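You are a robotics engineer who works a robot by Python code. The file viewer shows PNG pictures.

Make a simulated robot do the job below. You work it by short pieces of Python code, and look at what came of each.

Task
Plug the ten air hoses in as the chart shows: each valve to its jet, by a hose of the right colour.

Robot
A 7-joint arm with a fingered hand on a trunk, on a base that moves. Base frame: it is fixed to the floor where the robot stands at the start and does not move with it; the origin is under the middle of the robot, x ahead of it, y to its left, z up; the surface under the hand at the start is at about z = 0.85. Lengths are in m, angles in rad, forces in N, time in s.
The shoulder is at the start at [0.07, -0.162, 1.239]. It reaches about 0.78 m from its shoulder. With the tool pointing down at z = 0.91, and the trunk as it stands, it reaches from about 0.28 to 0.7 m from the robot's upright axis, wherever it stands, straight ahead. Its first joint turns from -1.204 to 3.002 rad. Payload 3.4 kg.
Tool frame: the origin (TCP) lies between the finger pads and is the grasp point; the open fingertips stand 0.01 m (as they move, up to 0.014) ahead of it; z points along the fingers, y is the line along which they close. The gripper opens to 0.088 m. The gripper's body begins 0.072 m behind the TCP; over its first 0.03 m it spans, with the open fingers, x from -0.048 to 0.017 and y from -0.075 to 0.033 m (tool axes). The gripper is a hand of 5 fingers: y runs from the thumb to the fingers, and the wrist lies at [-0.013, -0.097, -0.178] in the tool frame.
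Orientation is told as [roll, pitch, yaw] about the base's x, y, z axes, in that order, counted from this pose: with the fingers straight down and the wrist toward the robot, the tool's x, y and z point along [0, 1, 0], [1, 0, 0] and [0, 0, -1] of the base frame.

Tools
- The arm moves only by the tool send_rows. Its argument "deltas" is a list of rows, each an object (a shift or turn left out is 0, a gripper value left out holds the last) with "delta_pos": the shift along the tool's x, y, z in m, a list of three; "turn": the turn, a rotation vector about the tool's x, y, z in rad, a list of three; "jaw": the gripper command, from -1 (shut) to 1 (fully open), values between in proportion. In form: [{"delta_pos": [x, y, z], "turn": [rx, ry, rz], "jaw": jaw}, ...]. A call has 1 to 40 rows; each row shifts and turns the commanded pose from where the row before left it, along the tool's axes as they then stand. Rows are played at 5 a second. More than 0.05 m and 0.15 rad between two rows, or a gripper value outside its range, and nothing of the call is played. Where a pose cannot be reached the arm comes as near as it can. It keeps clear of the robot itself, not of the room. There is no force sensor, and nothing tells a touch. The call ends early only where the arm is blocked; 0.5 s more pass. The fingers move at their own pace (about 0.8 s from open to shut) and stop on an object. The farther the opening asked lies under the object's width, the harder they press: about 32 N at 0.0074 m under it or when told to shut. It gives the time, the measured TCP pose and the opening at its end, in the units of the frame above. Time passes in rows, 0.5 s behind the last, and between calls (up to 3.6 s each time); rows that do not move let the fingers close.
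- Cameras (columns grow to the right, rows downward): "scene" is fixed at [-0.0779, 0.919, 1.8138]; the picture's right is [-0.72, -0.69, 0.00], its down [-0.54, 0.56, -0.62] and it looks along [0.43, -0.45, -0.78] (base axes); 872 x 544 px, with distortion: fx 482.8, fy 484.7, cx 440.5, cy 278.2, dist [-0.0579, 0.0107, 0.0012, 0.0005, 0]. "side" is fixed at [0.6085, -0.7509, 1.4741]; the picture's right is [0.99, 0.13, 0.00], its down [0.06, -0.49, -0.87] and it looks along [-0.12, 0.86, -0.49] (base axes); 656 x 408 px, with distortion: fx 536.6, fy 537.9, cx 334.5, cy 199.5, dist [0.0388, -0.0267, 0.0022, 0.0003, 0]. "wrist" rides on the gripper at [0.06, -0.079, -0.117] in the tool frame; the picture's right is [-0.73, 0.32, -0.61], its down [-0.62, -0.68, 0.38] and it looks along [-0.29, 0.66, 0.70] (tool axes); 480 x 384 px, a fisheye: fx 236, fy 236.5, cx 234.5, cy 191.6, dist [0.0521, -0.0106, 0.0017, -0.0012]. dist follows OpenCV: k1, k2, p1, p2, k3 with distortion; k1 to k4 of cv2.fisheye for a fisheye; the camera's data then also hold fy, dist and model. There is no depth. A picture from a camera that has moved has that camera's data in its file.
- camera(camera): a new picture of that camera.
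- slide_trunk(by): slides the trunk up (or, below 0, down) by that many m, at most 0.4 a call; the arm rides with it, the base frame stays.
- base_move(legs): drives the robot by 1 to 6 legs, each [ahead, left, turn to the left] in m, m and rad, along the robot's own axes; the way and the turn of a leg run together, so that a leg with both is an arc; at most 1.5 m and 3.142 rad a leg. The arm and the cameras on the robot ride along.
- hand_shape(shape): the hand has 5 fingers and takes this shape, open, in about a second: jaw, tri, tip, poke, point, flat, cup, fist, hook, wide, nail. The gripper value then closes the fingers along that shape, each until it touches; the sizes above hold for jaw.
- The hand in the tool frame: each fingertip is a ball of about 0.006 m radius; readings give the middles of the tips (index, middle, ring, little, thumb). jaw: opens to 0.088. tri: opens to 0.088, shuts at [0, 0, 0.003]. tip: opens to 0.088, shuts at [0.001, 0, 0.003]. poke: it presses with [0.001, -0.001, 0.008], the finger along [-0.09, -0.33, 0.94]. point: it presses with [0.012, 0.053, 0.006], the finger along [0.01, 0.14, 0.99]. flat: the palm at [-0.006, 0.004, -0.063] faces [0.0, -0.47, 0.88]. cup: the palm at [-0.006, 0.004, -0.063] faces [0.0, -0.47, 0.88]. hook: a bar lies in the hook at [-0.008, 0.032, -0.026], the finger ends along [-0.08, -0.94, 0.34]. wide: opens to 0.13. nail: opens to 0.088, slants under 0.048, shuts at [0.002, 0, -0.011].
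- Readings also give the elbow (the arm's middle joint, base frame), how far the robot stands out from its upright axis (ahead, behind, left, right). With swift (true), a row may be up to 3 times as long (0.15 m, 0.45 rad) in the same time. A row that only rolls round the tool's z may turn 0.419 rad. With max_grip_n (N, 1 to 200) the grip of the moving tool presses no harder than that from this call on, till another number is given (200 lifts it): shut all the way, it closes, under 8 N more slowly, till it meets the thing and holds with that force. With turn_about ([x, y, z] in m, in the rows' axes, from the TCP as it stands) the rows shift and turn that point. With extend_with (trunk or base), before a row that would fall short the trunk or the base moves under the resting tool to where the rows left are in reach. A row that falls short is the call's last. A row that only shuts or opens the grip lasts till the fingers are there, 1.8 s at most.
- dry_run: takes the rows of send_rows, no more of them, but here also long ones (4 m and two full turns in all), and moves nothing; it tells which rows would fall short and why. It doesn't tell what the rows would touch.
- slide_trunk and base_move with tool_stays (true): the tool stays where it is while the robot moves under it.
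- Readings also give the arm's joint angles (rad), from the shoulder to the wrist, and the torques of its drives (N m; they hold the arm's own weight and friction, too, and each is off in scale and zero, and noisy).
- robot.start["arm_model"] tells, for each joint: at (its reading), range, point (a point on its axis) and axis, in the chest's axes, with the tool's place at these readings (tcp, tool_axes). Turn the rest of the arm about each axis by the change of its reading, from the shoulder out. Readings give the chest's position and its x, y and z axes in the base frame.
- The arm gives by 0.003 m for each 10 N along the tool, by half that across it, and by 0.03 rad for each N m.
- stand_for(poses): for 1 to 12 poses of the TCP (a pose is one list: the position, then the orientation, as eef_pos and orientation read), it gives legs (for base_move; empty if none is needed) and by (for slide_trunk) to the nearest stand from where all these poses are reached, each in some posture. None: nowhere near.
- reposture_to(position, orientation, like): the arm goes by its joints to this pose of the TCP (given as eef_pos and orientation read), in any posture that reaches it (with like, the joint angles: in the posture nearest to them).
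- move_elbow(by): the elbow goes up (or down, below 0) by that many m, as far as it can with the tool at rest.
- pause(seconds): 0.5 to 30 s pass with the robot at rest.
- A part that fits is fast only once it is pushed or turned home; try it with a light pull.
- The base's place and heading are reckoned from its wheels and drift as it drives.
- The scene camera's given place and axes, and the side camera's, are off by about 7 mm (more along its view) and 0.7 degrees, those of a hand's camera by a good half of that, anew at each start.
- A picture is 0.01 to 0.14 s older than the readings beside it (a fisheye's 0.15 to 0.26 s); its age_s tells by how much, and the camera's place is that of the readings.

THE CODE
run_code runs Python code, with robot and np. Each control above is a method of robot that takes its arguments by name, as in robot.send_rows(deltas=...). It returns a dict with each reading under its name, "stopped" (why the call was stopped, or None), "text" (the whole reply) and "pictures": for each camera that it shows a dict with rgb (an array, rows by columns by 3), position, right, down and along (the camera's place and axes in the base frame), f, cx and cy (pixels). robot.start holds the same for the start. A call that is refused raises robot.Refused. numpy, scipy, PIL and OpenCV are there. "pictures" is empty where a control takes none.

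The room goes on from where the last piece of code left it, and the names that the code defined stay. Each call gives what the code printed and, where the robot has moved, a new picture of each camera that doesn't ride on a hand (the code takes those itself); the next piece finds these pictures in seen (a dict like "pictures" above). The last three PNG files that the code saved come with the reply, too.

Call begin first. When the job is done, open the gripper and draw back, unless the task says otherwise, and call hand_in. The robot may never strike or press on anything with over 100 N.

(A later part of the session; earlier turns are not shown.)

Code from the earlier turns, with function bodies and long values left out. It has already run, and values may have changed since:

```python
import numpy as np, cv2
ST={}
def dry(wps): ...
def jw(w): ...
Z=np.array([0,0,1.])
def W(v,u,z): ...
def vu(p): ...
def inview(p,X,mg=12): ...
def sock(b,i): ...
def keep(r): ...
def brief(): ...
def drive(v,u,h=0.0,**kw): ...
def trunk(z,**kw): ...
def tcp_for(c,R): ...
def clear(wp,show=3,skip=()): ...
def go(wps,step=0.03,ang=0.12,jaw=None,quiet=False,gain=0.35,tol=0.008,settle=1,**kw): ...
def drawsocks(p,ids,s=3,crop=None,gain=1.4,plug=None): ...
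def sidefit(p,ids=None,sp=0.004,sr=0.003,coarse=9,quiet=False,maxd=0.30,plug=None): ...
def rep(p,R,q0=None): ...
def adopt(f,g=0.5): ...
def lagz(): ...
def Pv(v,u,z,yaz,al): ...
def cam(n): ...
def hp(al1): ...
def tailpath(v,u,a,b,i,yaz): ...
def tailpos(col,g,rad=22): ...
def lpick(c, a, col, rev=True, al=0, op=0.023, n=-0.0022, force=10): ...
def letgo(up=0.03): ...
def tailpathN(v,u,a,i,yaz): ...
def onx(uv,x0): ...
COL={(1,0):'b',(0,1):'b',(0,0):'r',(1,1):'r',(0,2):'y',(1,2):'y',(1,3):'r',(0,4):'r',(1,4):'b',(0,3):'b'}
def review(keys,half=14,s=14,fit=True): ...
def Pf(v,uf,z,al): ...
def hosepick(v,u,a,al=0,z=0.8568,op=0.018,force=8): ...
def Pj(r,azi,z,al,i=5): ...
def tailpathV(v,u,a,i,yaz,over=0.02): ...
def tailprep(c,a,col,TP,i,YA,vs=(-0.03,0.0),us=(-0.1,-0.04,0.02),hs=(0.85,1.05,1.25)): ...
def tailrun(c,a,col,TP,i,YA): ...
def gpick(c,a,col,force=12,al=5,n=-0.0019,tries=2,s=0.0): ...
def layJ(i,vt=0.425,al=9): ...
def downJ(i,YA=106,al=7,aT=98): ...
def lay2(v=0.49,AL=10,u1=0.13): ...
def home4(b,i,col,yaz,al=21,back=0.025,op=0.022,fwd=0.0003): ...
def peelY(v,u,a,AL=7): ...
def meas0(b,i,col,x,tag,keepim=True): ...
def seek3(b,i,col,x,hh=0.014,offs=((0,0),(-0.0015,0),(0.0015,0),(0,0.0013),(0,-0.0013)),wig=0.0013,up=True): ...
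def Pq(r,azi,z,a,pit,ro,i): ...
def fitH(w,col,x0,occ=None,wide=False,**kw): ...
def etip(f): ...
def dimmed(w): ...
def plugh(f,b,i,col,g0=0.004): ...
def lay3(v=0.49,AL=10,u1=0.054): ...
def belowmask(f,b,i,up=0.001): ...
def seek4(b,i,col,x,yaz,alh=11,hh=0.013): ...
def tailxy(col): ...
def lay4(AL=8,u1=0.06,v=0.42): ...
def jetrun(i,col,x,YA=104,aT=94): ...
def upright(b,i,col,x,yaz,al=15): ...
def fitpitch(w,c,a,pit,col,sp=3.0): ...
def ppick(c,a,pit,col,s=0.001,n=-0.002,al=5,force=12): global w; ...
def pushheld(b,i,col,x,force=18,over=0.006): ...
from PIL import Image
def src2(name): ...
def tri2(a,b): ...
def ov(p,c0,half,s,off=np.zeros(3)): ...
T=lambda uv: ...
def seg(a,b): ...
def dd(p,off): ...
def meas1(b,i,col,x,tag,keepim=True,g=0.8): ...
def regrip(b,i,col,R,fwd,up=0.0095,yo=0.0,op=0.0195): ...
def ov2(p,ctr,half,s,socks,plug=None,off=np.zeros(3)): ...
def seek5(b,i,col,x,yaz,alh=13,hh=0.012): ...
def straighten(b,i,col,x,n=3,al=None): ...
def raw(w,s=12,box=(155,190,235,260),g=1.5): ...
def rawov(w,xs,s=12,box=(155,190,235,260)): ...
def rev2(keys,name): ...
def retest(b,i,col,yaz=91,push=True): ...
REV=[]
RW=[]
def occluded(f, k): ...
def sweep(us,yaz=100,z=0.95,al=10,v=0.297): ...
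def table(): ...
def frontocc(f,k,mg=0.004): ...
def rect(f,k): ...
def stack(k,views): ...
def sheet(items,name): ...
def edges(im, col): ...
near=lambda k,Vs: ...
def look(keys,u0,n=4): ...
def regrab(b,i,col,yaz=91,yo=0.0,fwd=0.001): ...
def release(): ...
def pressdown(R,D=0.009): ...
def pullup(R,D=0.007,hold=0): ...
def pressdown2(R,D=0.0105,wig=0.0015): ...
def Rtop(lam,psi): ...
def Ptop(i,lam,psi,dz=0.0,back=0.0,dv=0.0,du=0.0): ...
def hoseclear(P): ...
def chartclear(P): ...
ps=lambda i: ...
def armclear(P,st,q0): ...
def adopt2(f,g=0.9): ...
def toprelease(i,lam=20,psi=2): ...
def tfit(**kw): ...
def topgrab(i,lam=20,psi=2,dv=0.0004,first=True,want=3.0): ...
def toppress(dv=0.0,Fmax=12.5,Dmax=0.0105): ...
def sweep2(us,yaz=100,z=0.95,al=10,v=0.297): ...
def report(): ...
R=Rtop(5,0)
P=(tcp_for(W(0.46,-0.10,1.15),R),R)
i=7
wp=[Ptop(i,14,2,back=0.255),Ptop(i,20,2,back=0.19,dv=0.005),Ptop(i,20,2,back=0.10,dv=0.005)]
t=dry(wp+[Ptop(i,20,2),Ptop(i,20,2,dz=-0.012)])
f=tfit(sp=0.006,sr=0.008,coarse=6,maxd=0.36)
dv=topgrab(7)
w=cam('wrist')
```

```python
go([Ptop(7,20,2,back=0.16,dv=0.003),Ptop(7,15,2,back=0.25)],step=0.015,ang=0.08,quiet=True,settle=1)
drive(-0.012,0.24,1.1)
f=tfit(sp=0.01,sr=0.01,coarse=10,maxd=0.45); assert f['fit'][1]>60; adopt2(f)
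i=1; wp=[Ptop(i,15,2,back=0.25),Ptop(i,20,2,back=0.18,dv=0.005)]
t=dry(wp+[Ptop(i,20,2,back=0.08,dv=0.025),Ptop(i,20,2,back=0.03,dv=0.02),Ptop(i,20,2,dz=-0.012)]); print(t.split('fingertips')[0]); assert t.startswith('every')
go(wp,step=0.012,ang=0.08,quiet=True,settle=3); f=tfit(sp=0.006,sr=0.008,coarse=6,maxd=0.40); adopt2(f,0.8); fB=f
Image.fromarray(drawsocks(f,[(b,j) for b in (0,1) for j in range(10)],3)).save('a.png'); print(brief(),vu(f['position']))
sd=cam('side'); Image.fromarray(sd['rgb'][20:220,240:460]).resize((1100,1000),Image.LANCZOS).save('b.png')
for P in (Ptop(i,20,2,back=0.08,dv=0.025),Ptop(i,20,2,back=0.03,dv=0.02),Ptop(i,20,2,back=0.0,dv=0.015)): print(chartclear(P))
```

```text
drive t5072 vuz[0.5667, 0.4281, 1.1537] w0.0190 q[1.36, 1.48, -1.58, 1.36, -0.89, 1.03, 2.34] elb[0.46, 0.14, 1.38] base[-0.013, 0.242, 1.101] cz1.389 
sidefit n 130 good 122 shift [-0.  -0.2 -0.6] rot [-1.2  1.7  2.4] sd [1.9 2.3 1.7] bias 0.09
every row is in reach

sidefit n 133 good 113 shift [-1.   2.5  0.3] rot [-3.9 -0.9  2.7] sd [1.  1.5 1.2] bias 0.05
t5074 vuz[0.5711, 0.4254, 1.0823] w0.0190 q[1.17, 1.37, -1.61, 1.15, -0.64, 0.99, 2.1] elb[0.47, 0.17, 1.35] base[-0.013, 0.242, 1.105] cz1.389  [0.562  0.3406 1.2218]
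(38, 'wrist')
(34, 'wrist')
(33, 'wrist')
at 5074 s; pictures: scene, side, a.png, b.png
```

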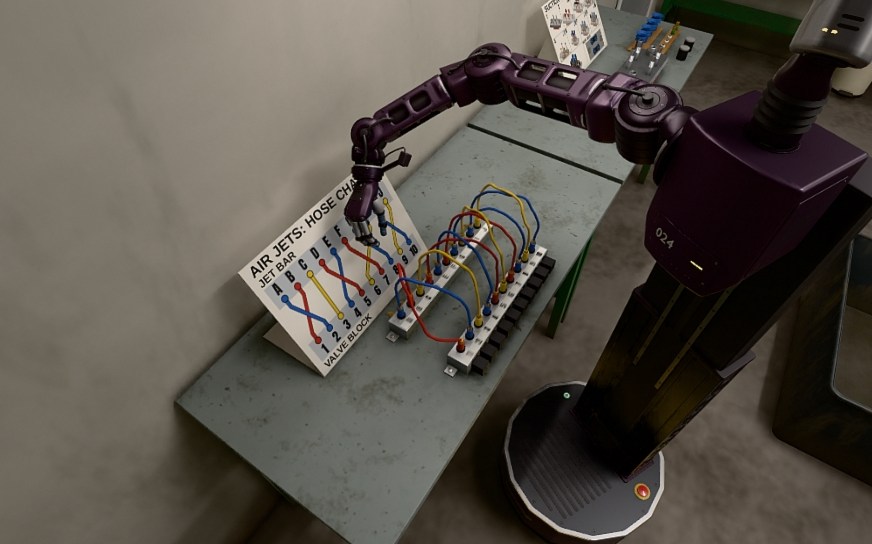

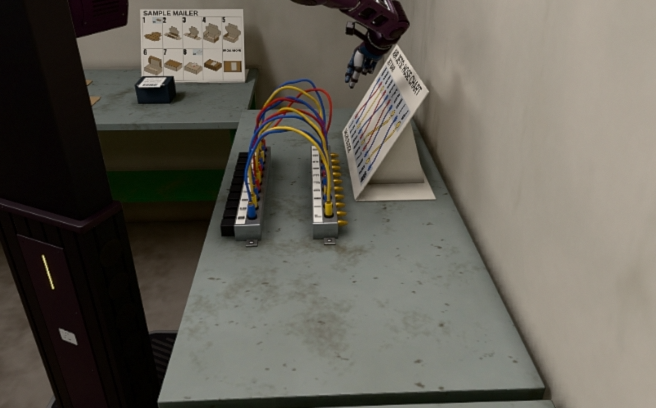

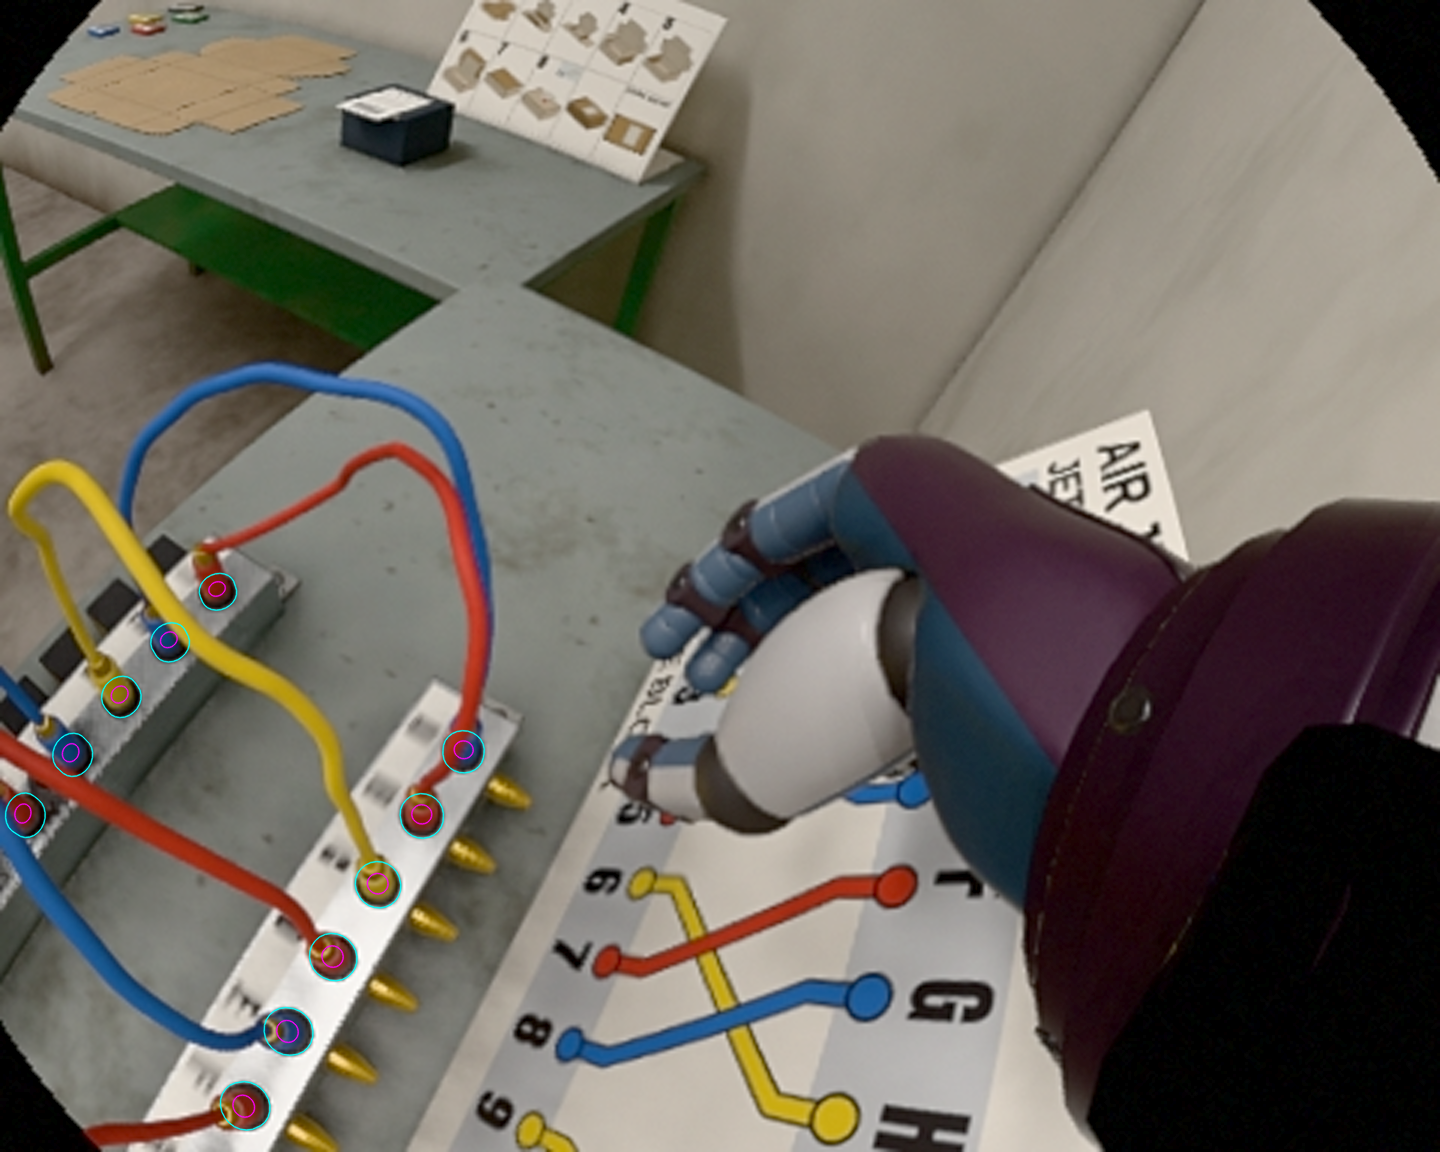

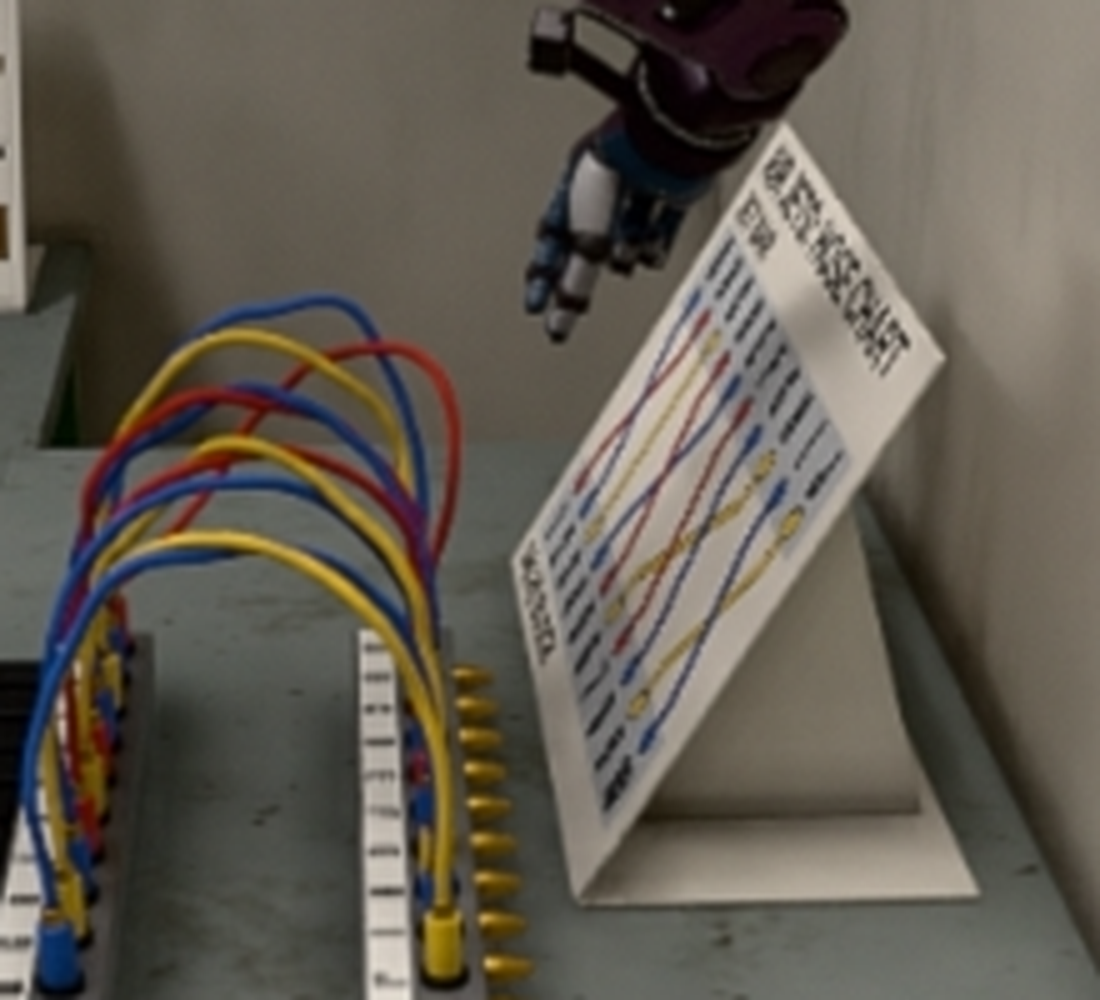

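```python
go([Ptop(1,20,2,back=0.12,dv=0.014),Ptop(1,20,2,back=0.075,dv=0.016)],step=0.01,quiet=True,settle=3)
f=tfit(sp=0.006,sr=0.008,coarse=5,maxd=0.36); assert f['fit'][1]>60; adopt(f,0.7)
go([Ptop(1,20,2,back=0.05,dv=0.014)],step=0.008,quiet=True,settle=1)
dv=topgrab(1)
w=cam('wrist'); Image.fromarray(w['rgb']).resize((960,768),Image.LANCZOS).save('a.png')
if dv is not None: toppress(dv)
go([(ST['p']+0.4*max(lagz(),0)*Z,ST['R'])],step=0.003,quiet=True,gain=0,settle=0)
keep(robot.send_rows(deltas=[{'jaw':jw(0.014)},{'jaw':jw(0.0185)},{}],max_grip_n=12))
go([Ptop(1,20,2,dz=0.002,dv=0.001),Ptop(1,20,2,dz=0.002,back=0.025,dv=0.005),Ptop(1,20,2,back=0.05,dv=0.014),Ptop(1,20,2,back=0.11,dv=0.016)],step=0.008,quiet=True,settle=2); print(brief())
w=cam('wrist'); Image.fromarray(w['rgb']).resize((960,768),Image.LANCZOS).save('b.png')
```

```text
sidefit n 118 good 112 shift [ 0.3 -0.6  0.1] rot [-2.8 -0.6 -1.9] sd [0.4 0.6 0.8] bias 0.13
   down F [-2.  0. -1.] err [-0.5  0.6 -0.6]
   grip F [ 1.  1. -0.] [[6.9, 8.7, 3.3], [-6.9, 8.8, 2.9], [-0.6, -13.0, 2.6]] 0.0073
   grip F [-1.  1. -2.] [[6.9, 6.6, 3.9], [-7.5, 8.4, 4.1], [-0.7, -13.9, 2.5]] 0.004
   D 4.0 F [ 0. -0. -4.] lag 2.1 [[7.0, 6.4, 2.2], [-5.3, 9.0, 4.2], [1.1, -12.2, 2.9]]
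   D 6.0 F [-0.  0. -8.] lag 3.7 [[7.1, 5.8, 1.9], [-5.5, 7.7, 3.4], [1.1, -12.2, 2.9]]
   D 8.0 F [  1.   0. -10.] lag 5.8 [[7.7, 4.9, 3.1], [-5.4, 8.1, 4.8], [1.1, -12.2, 2.9]]
   D 9.2 F [  1.   0. -12.] lag 6.8 [[7.7, 4.9, 3.1], [-5.4, 8.1, 4.8], [1.1, -12.2, 2.9]]
   D 10.4 F [  2.   0. -14.] lag 6.7 [[7.0, 5.7, 3.2], [-3.6, 9.1, 3.6], [1.6, -11.9, 2.7]]
   wig F [  1.  -0. -17.] lag 6.3 [[7.0, 5.7, 3.2], [-6.0, 8.5, 2.8], [1.6, -11.9, 2.7]] pinch above socket 12.9
t5104 vuz[0.5585, 0.4236, 1.0157] w0.0175 q[0.98, 1.26, -1.59, 1.04, -0.51, 0.91, 1.93] elb[0.46, 0.19, 1.32] base[-0.013, 0.241, 1.105] cz1.388
at 5104 s; pictures: scene, side, a.png, b.png
```

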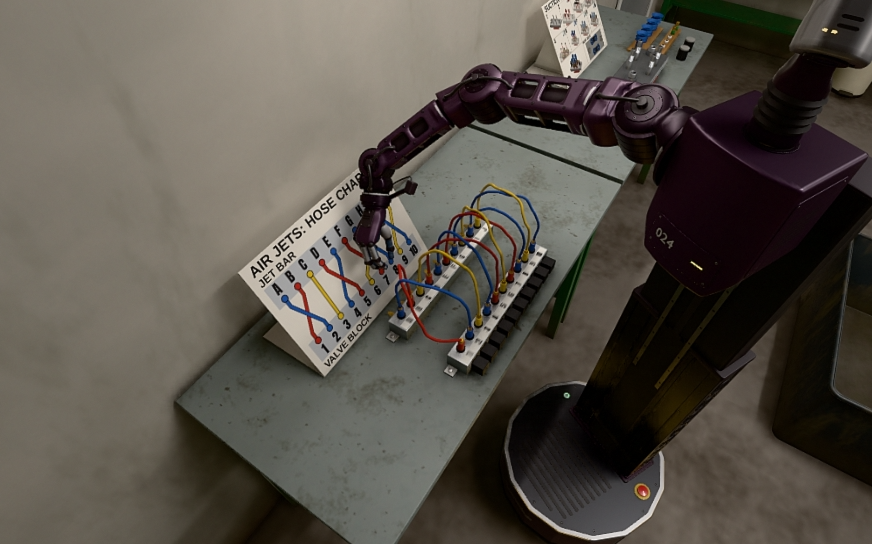

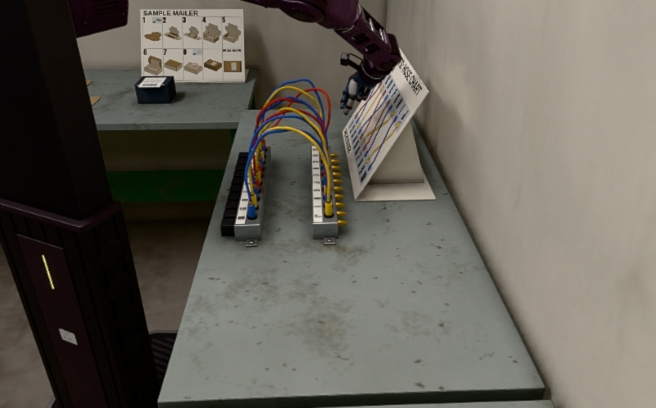

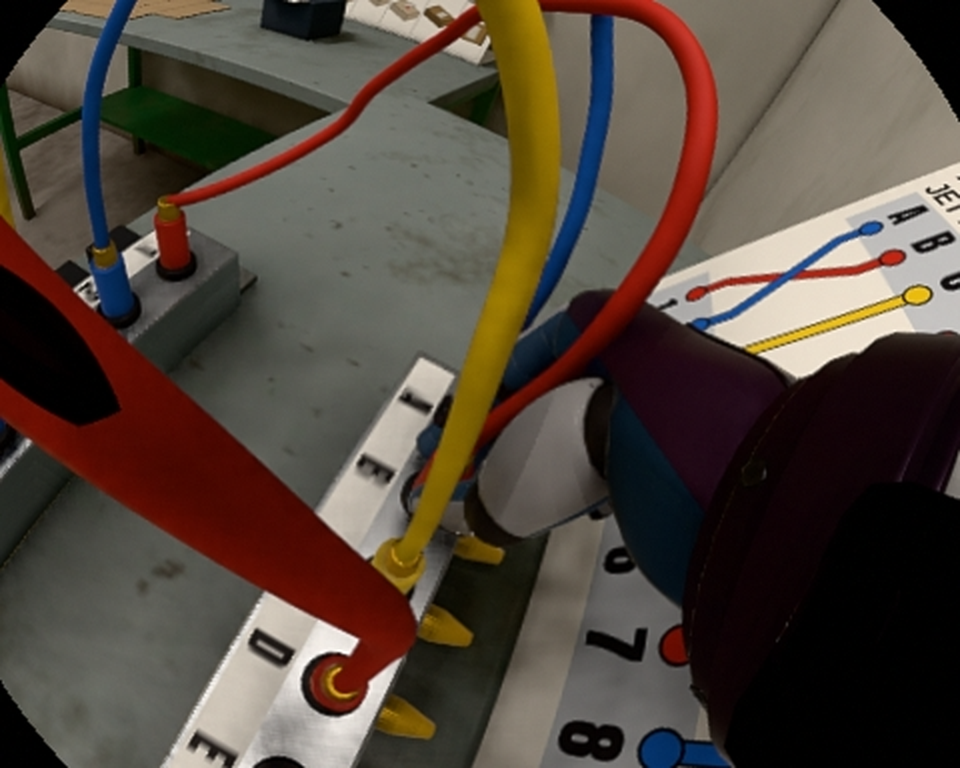

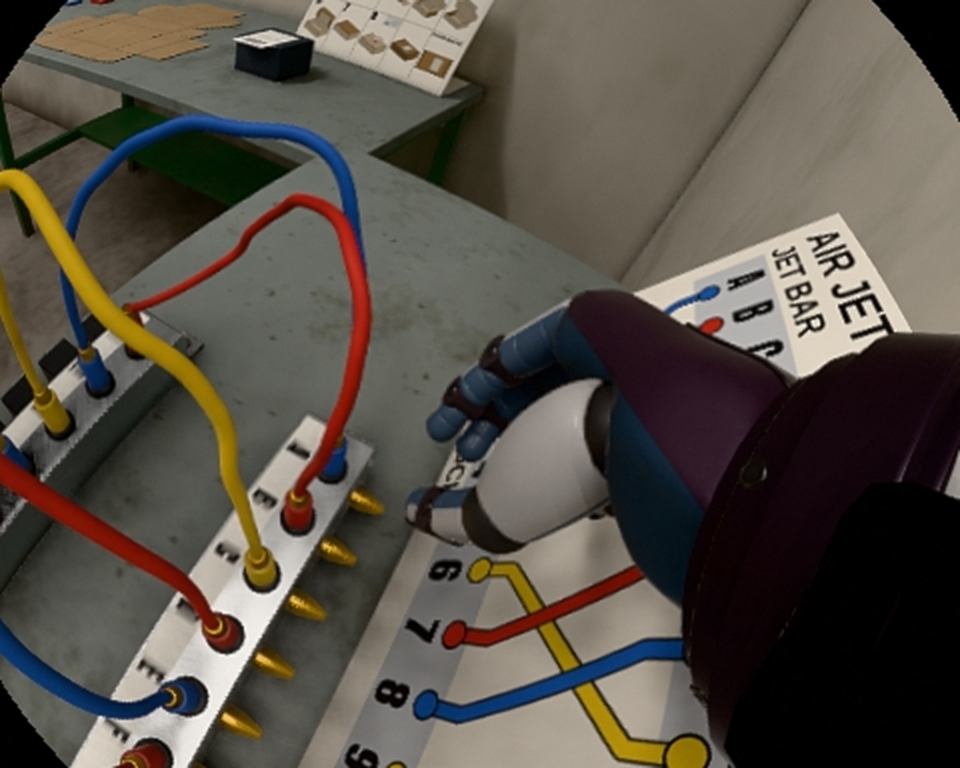

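```python
go([Ptop(1,20,2,back=0.17,dv=0.008),Ptop(1,15,2,back=0.255)],step=0.015,ang=0.08,quiet=True,settle=1)
R=Rtop(5,0); P=(tcp_for(W(0.49,0.41,1.17),R),R); t=dry([P]); assert t.startswith('every'),t; go([P],step=0.015,ang=0.08,quiet=True)
drive(-0.07,-0.22,0.9); print(vu(ST['p']))
trunk(1.44,tool_stays=True)
rep(*Pv(0.37,-0.08,1.05,100,22),q0=[-0.3,0.3,-0.5,2.0,-1.2,-0.9,0.3])
wp=[Pv(0.32,-0.02,0.99,100,14),Pv(0.28,0.04,0.957,100,10)]
t=dry(wp); assert t.startswith('every'),t
go(wp,step=0.02,quiet=True)
drive(-0.06,-0.10,0.75,tool_stays=True)
go([Pv(0.28,0.12,0.957,100,10)],step=0.015,quiet=True,settle=3)
f=sidefit(cam('wrist'),sp=0.012,sr=0.01,coarse=14,maxd=0.4); Image.fromarray(drawsocks(f,[(b,j) for b in (0,1) for j in range(10)],2)).save('a.png')
```

```text
drive t5111 vuz[0.4645, -0.1398, 1.1728] w0.0175 q[1.29, 1.73, -1.45, 1.97, -1.31, 0.8, 2.82] elb[0.33, -0.46, 1.4] base[-0.063, -0.204, 0.895] cz1.385 
[ 0.4645 -0.1398  1.1728]
trunk t5113 vuz[0.4652, -0.1386, 1.1727] w0.0175 q[1.18, 1.69, -1.54, 1.93, -1.32, 0.62, 2.75] elb[0.35, -0.45, 1.44] base[-0.063, -0.204, 0.895] cz1.440 
like [-0.51  0.75 -0.38  2.1  -1.02 -0.65  0.29] 0.41
repost t5116 vuz[0.3662, -0.0817, 1.0509] w0.0170 q[-0.52, 0.72, -0.36, 2.1, -1.02, -0.64, 0.25] elb[0.2, -0.45, 1.22] base[-0.063, -0.204, 0.895] cz1.441 
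drive t5122 vuz[0.2734, 0.0419, 0.957] w0.0170 q[-0.32, 0.39, -0.75, 1.55, -1.88, -0.78, 0.72] elb[0.12, -0.29, 1.16] base[-0.062, -0.101, 0.758] cz1.439 
sidefit n 170 good 165 shift [-0.6 -3.2 -0.4] rot [ 2.4 -0.4 -8.4] sd [0.3 0.3 0.3] bias -0.08
at 5124 s; pictures: scene, side, a.png
```

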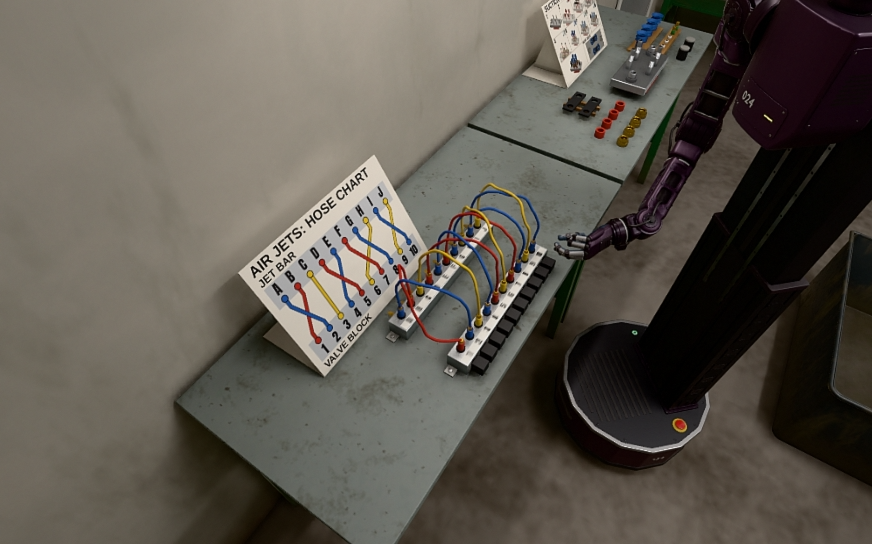

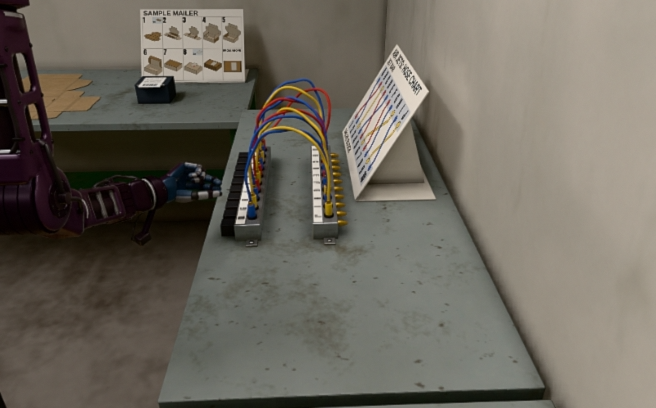

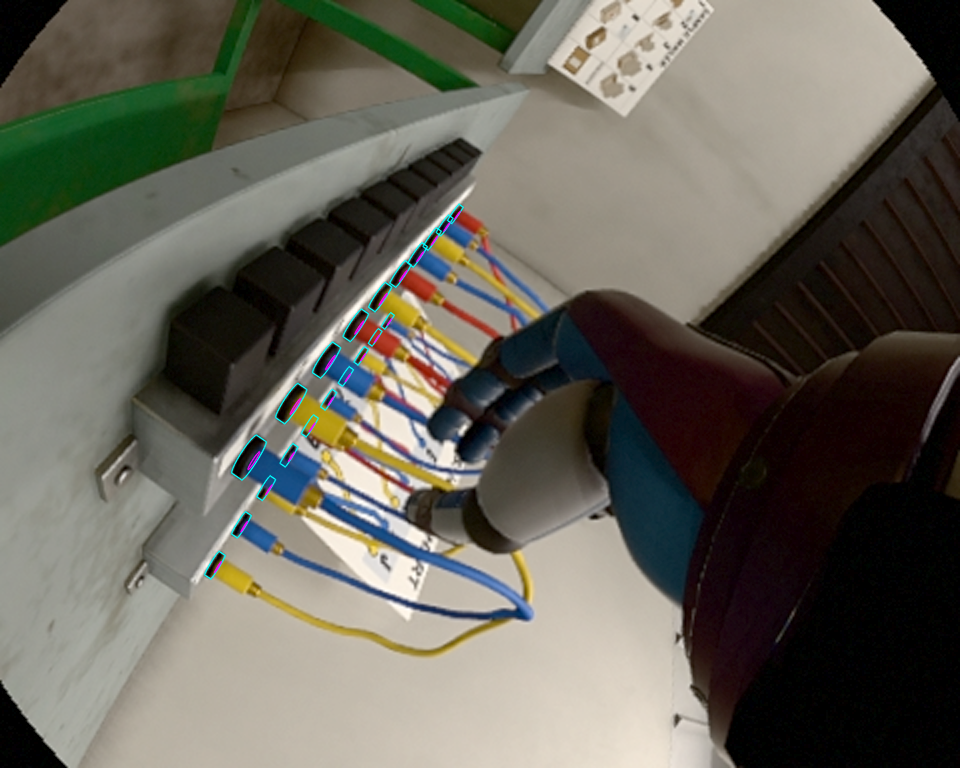

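```python
adopt(f,0.9); RW.clear()
sweep2(np.arange(0.11,0.191,0.01))
for bu,us in ((0.02,np.arange(0.20,0.291,0.01)),(0.12,np.arange(0.30,0.391,0.01)),(0.22,np.arange(0.40,0.481,0.01))):
    drive(-0.055,bu,0.75,tool_stays=True); sweep2(us)
report()
sheet([('ABCDEFGHIJ'[i],(1,i),RW) for i in range(10)],'a.png')
```

```text
drive t5135 vuz[0.2933, 0.1894, 0.9524] w0.0170 q[-0.24, 0.35, -0.76, 1.48, -1.84, -0.75, 0.7] elb[0.13, -0.15, 1.14] base[-0.055, 0.02, 0.751] cz1.440 
drive t5147 vuz[0.2923, 0.2882, 0.9512] w0.0170 q[-0.23, 0.36, -0.78, 1.47, -1.84, -0.76, 0.71] elb[0.13, -0.05, 1.15] base[-0.06, 0.118, 0.747] cz1.440 
drive t5160 vuz[0.2977, 0.3888, 0.9515] w0.0170 q[-0.23, 0.37, -0.79, 1.48, -1.83, -0.78, 0.71] elb[0.14, 0.05, 1.15] base[-0.053, 0.221, 0.753] cz1.439 
A b 6 above seat 0.23 collar 33.99
B r 7 above seat 0.11 collar 34.17
C y 8 above seat 0.04 collar 32.78
D r 8 above seat 0.03 collar 34.10
E b 9 above seat 0.00 collar 34.08
F r 10 above seat 0.14 collar 34.21
G b 9 above seat 0.28 collar 34.22
H y 7 above seat 0.05 collar 32.87
I b 8 above seat 0.05 collar 34.04
J y 9 above seat 0.13 collar 33.04
1 r 13 above seat -0.00 collar 34.30
2 b 17 above seat 0.08 collar 33.96
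3 y 19 above seat 0.18 collar 33.20
4 b 20 above seat 0.10 collar 33.97
5 r 20 above seat 0.06 collar 33.96
6 y 20 above seat -0.01 collar 32.97
7 r 20 above seat 0.31 collar 34.38
8 b 18 above seat 0.04 collar 33.97
9 y 15 above seat 0.06 collar 33.03
10 b 11 above seat 0.20 collar 34.24
at 5168 s; pictures: scene, side, a.png
```

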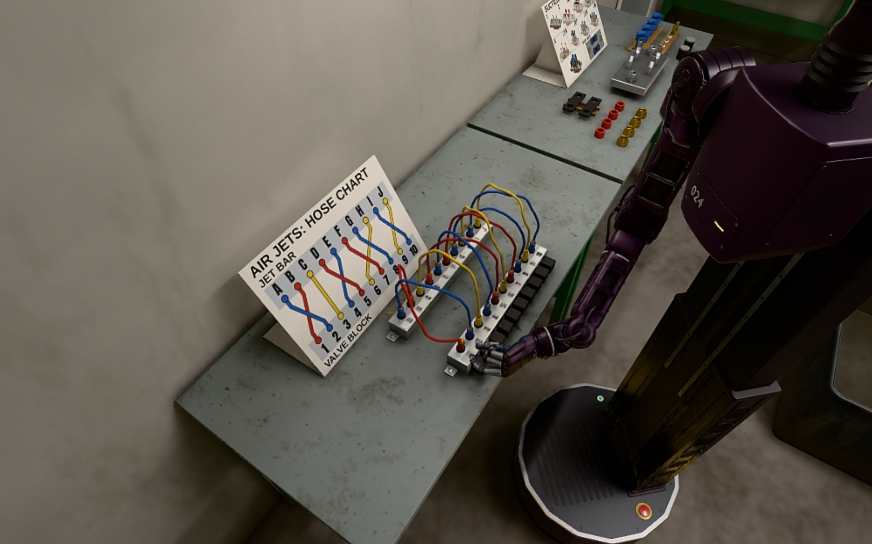

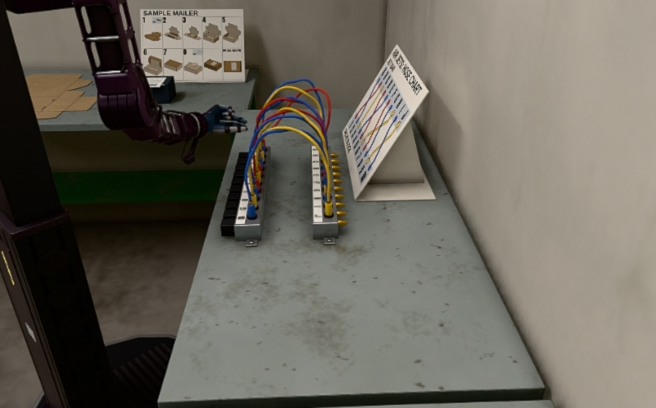

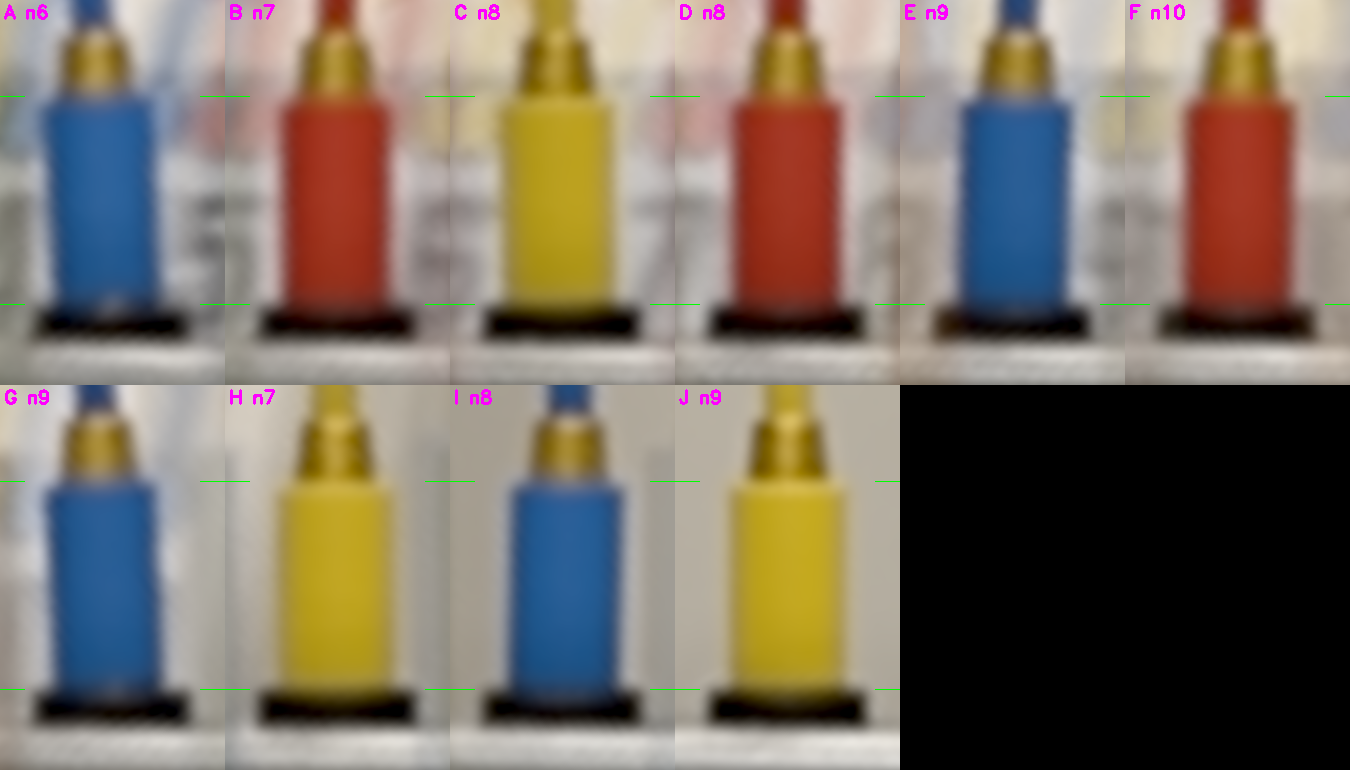

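```python
r=drive(-0.25,0.22,0.75)
r=robot.send_rows(deltas=[{'jaw':1},{}])
print(r['text'])
```

```text
drive t5170 vuz[0.0971, 0.478, 0.9508] w0.0170 q[-0.06, 0.16, -0.8, 1.28, -1.8, -0.73, 0.62] elb[-0.06, 0.13, 1.13] base[-0.245, 0.22, 0.752] cz1.440 
time_s: 5175.2
eef_pos: [0.0165, 0.4882, 0.9494]
orientation: [-1.393, -0.002, 1.888]
grip_width: 0.0807
shape: tri
fingertips: [[0.0063, 0.048, 0.003], [-0.0072, 0.0495, 0.0026], [-0.0211, -0.0059, -0.0467], [-0.0303, -0.0069, -0.0522], [0.0005, -0.0495, 0.001]]
joint angles: [-0.061, 0.157, -0.801, 1.283, -1.803, -0.731, 0.621]
joint torques: [2.95, -1.28, 0.97, 4.48, -0.42, -0.45, -0.01]
elbow: [-0.0963, 0.1217, 1.1293]
joints allow a turn about the tool's z of: [0.698, -0.175]
trunk travel left (down, up): [-0.927, 0.013]
robot x, y, heading: [-0.2896, 0.1883, 0.889]
stands out: [0.468, 0.261, 0.261, 0.265]
chest position: [-0.2893, 0.1848, 1.4397]
chest axes: [[0.6301, 0.7765, 0.0002], [-0.7765, 0.6301, 0.0009], [0.0006, -0.0007, 1.0]]
at 5176 s; pictures: scene, side
```

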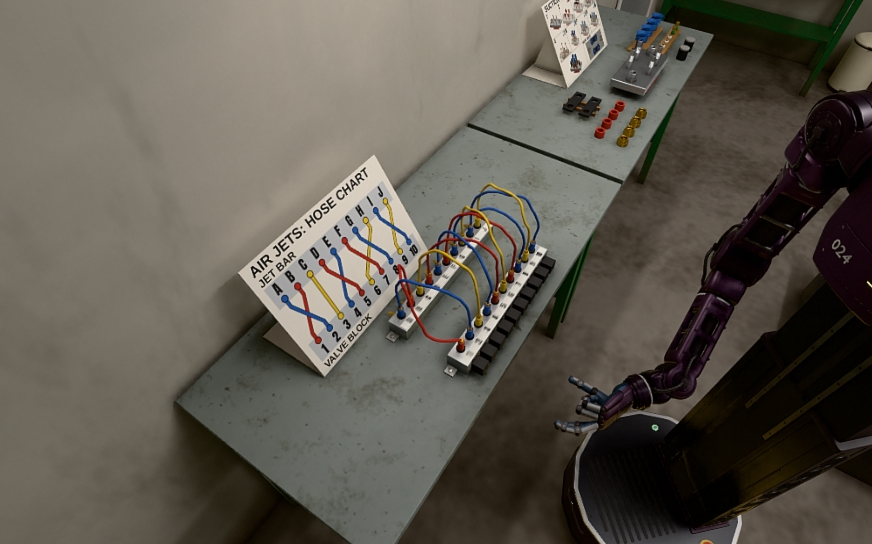

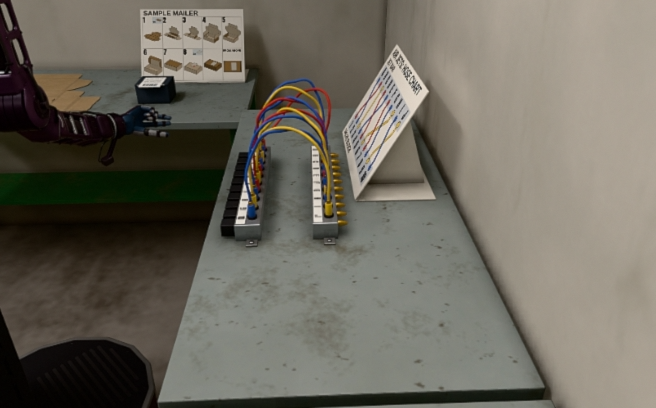

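```python
from PIL import Image
im=Image.fromarray(seen['scene']['rgb'])
im.crop((230,145,570,390)).resize((1700,1225),Image.LANCZOS).save('/tmp/final.png')
```

```text
at 5176 s; pictures: final.png
```

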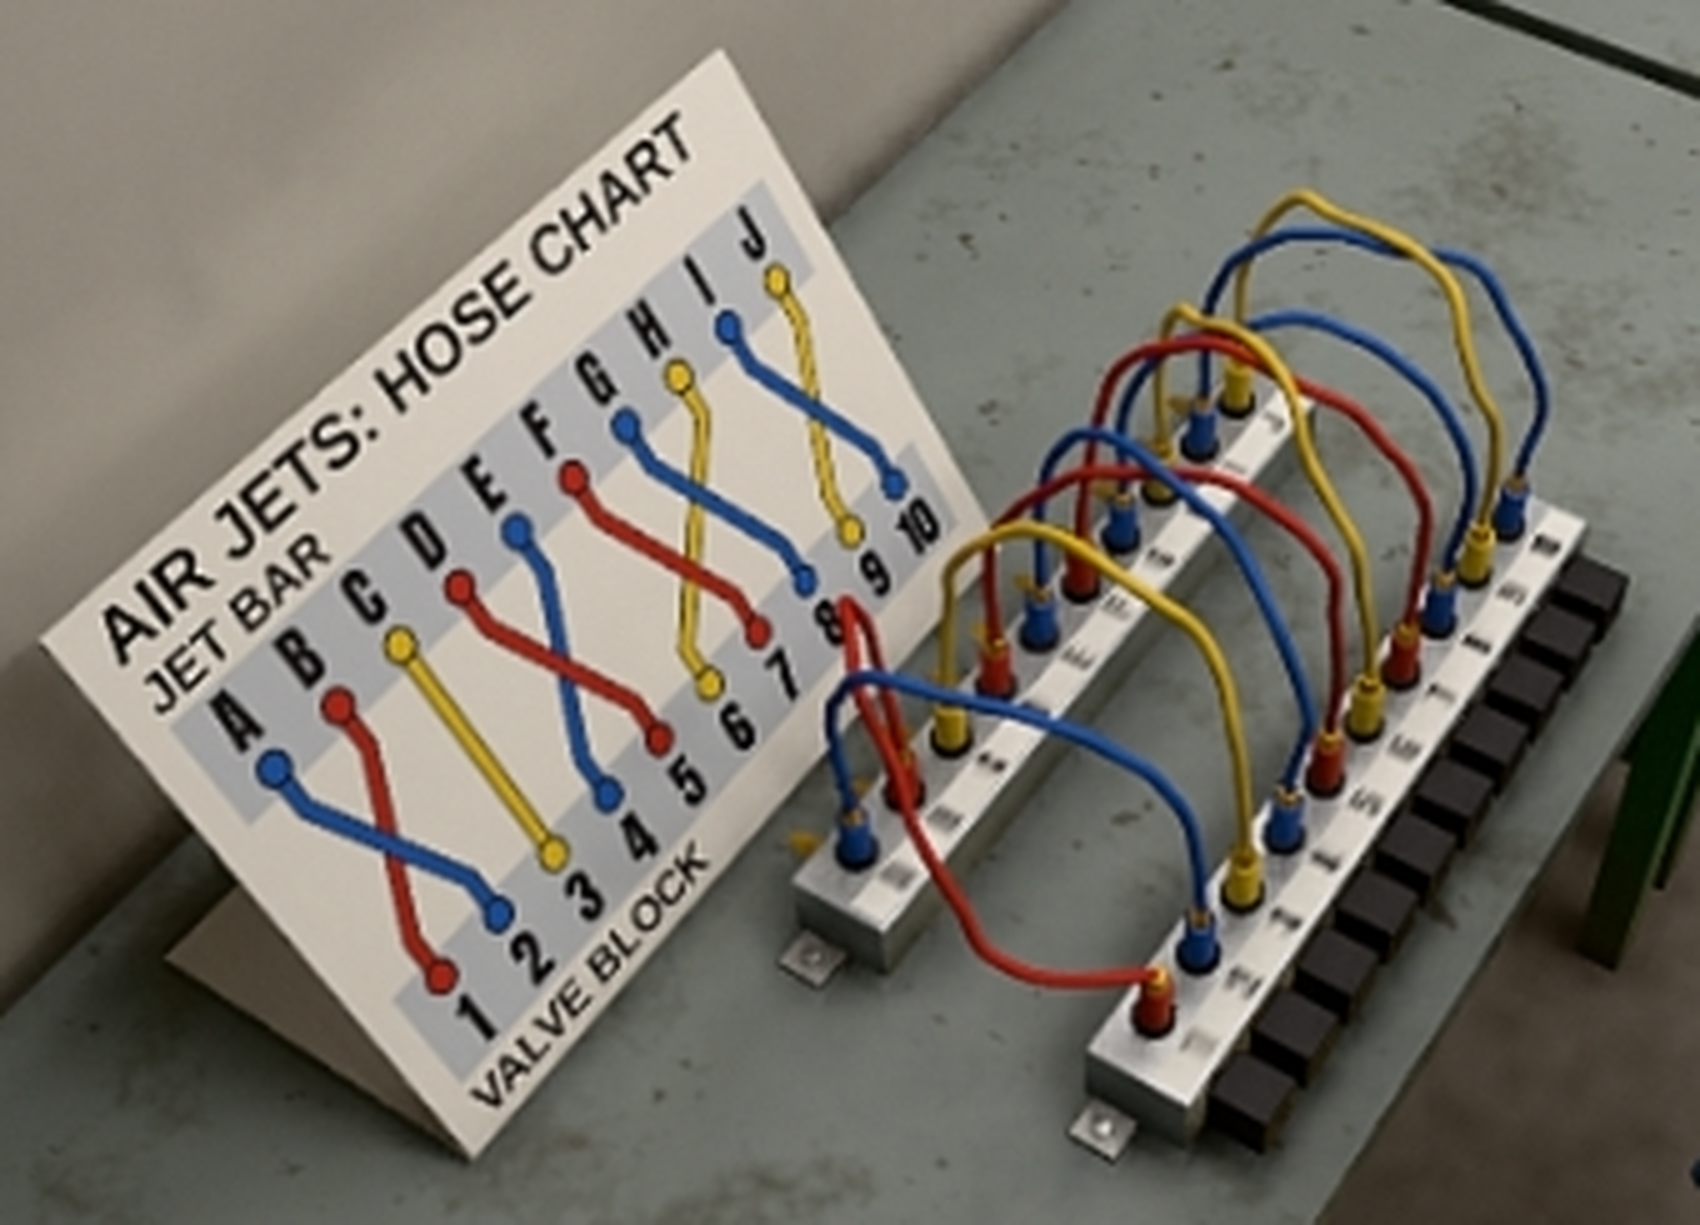

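Request:
hand_in()

```text
Handed in.
```

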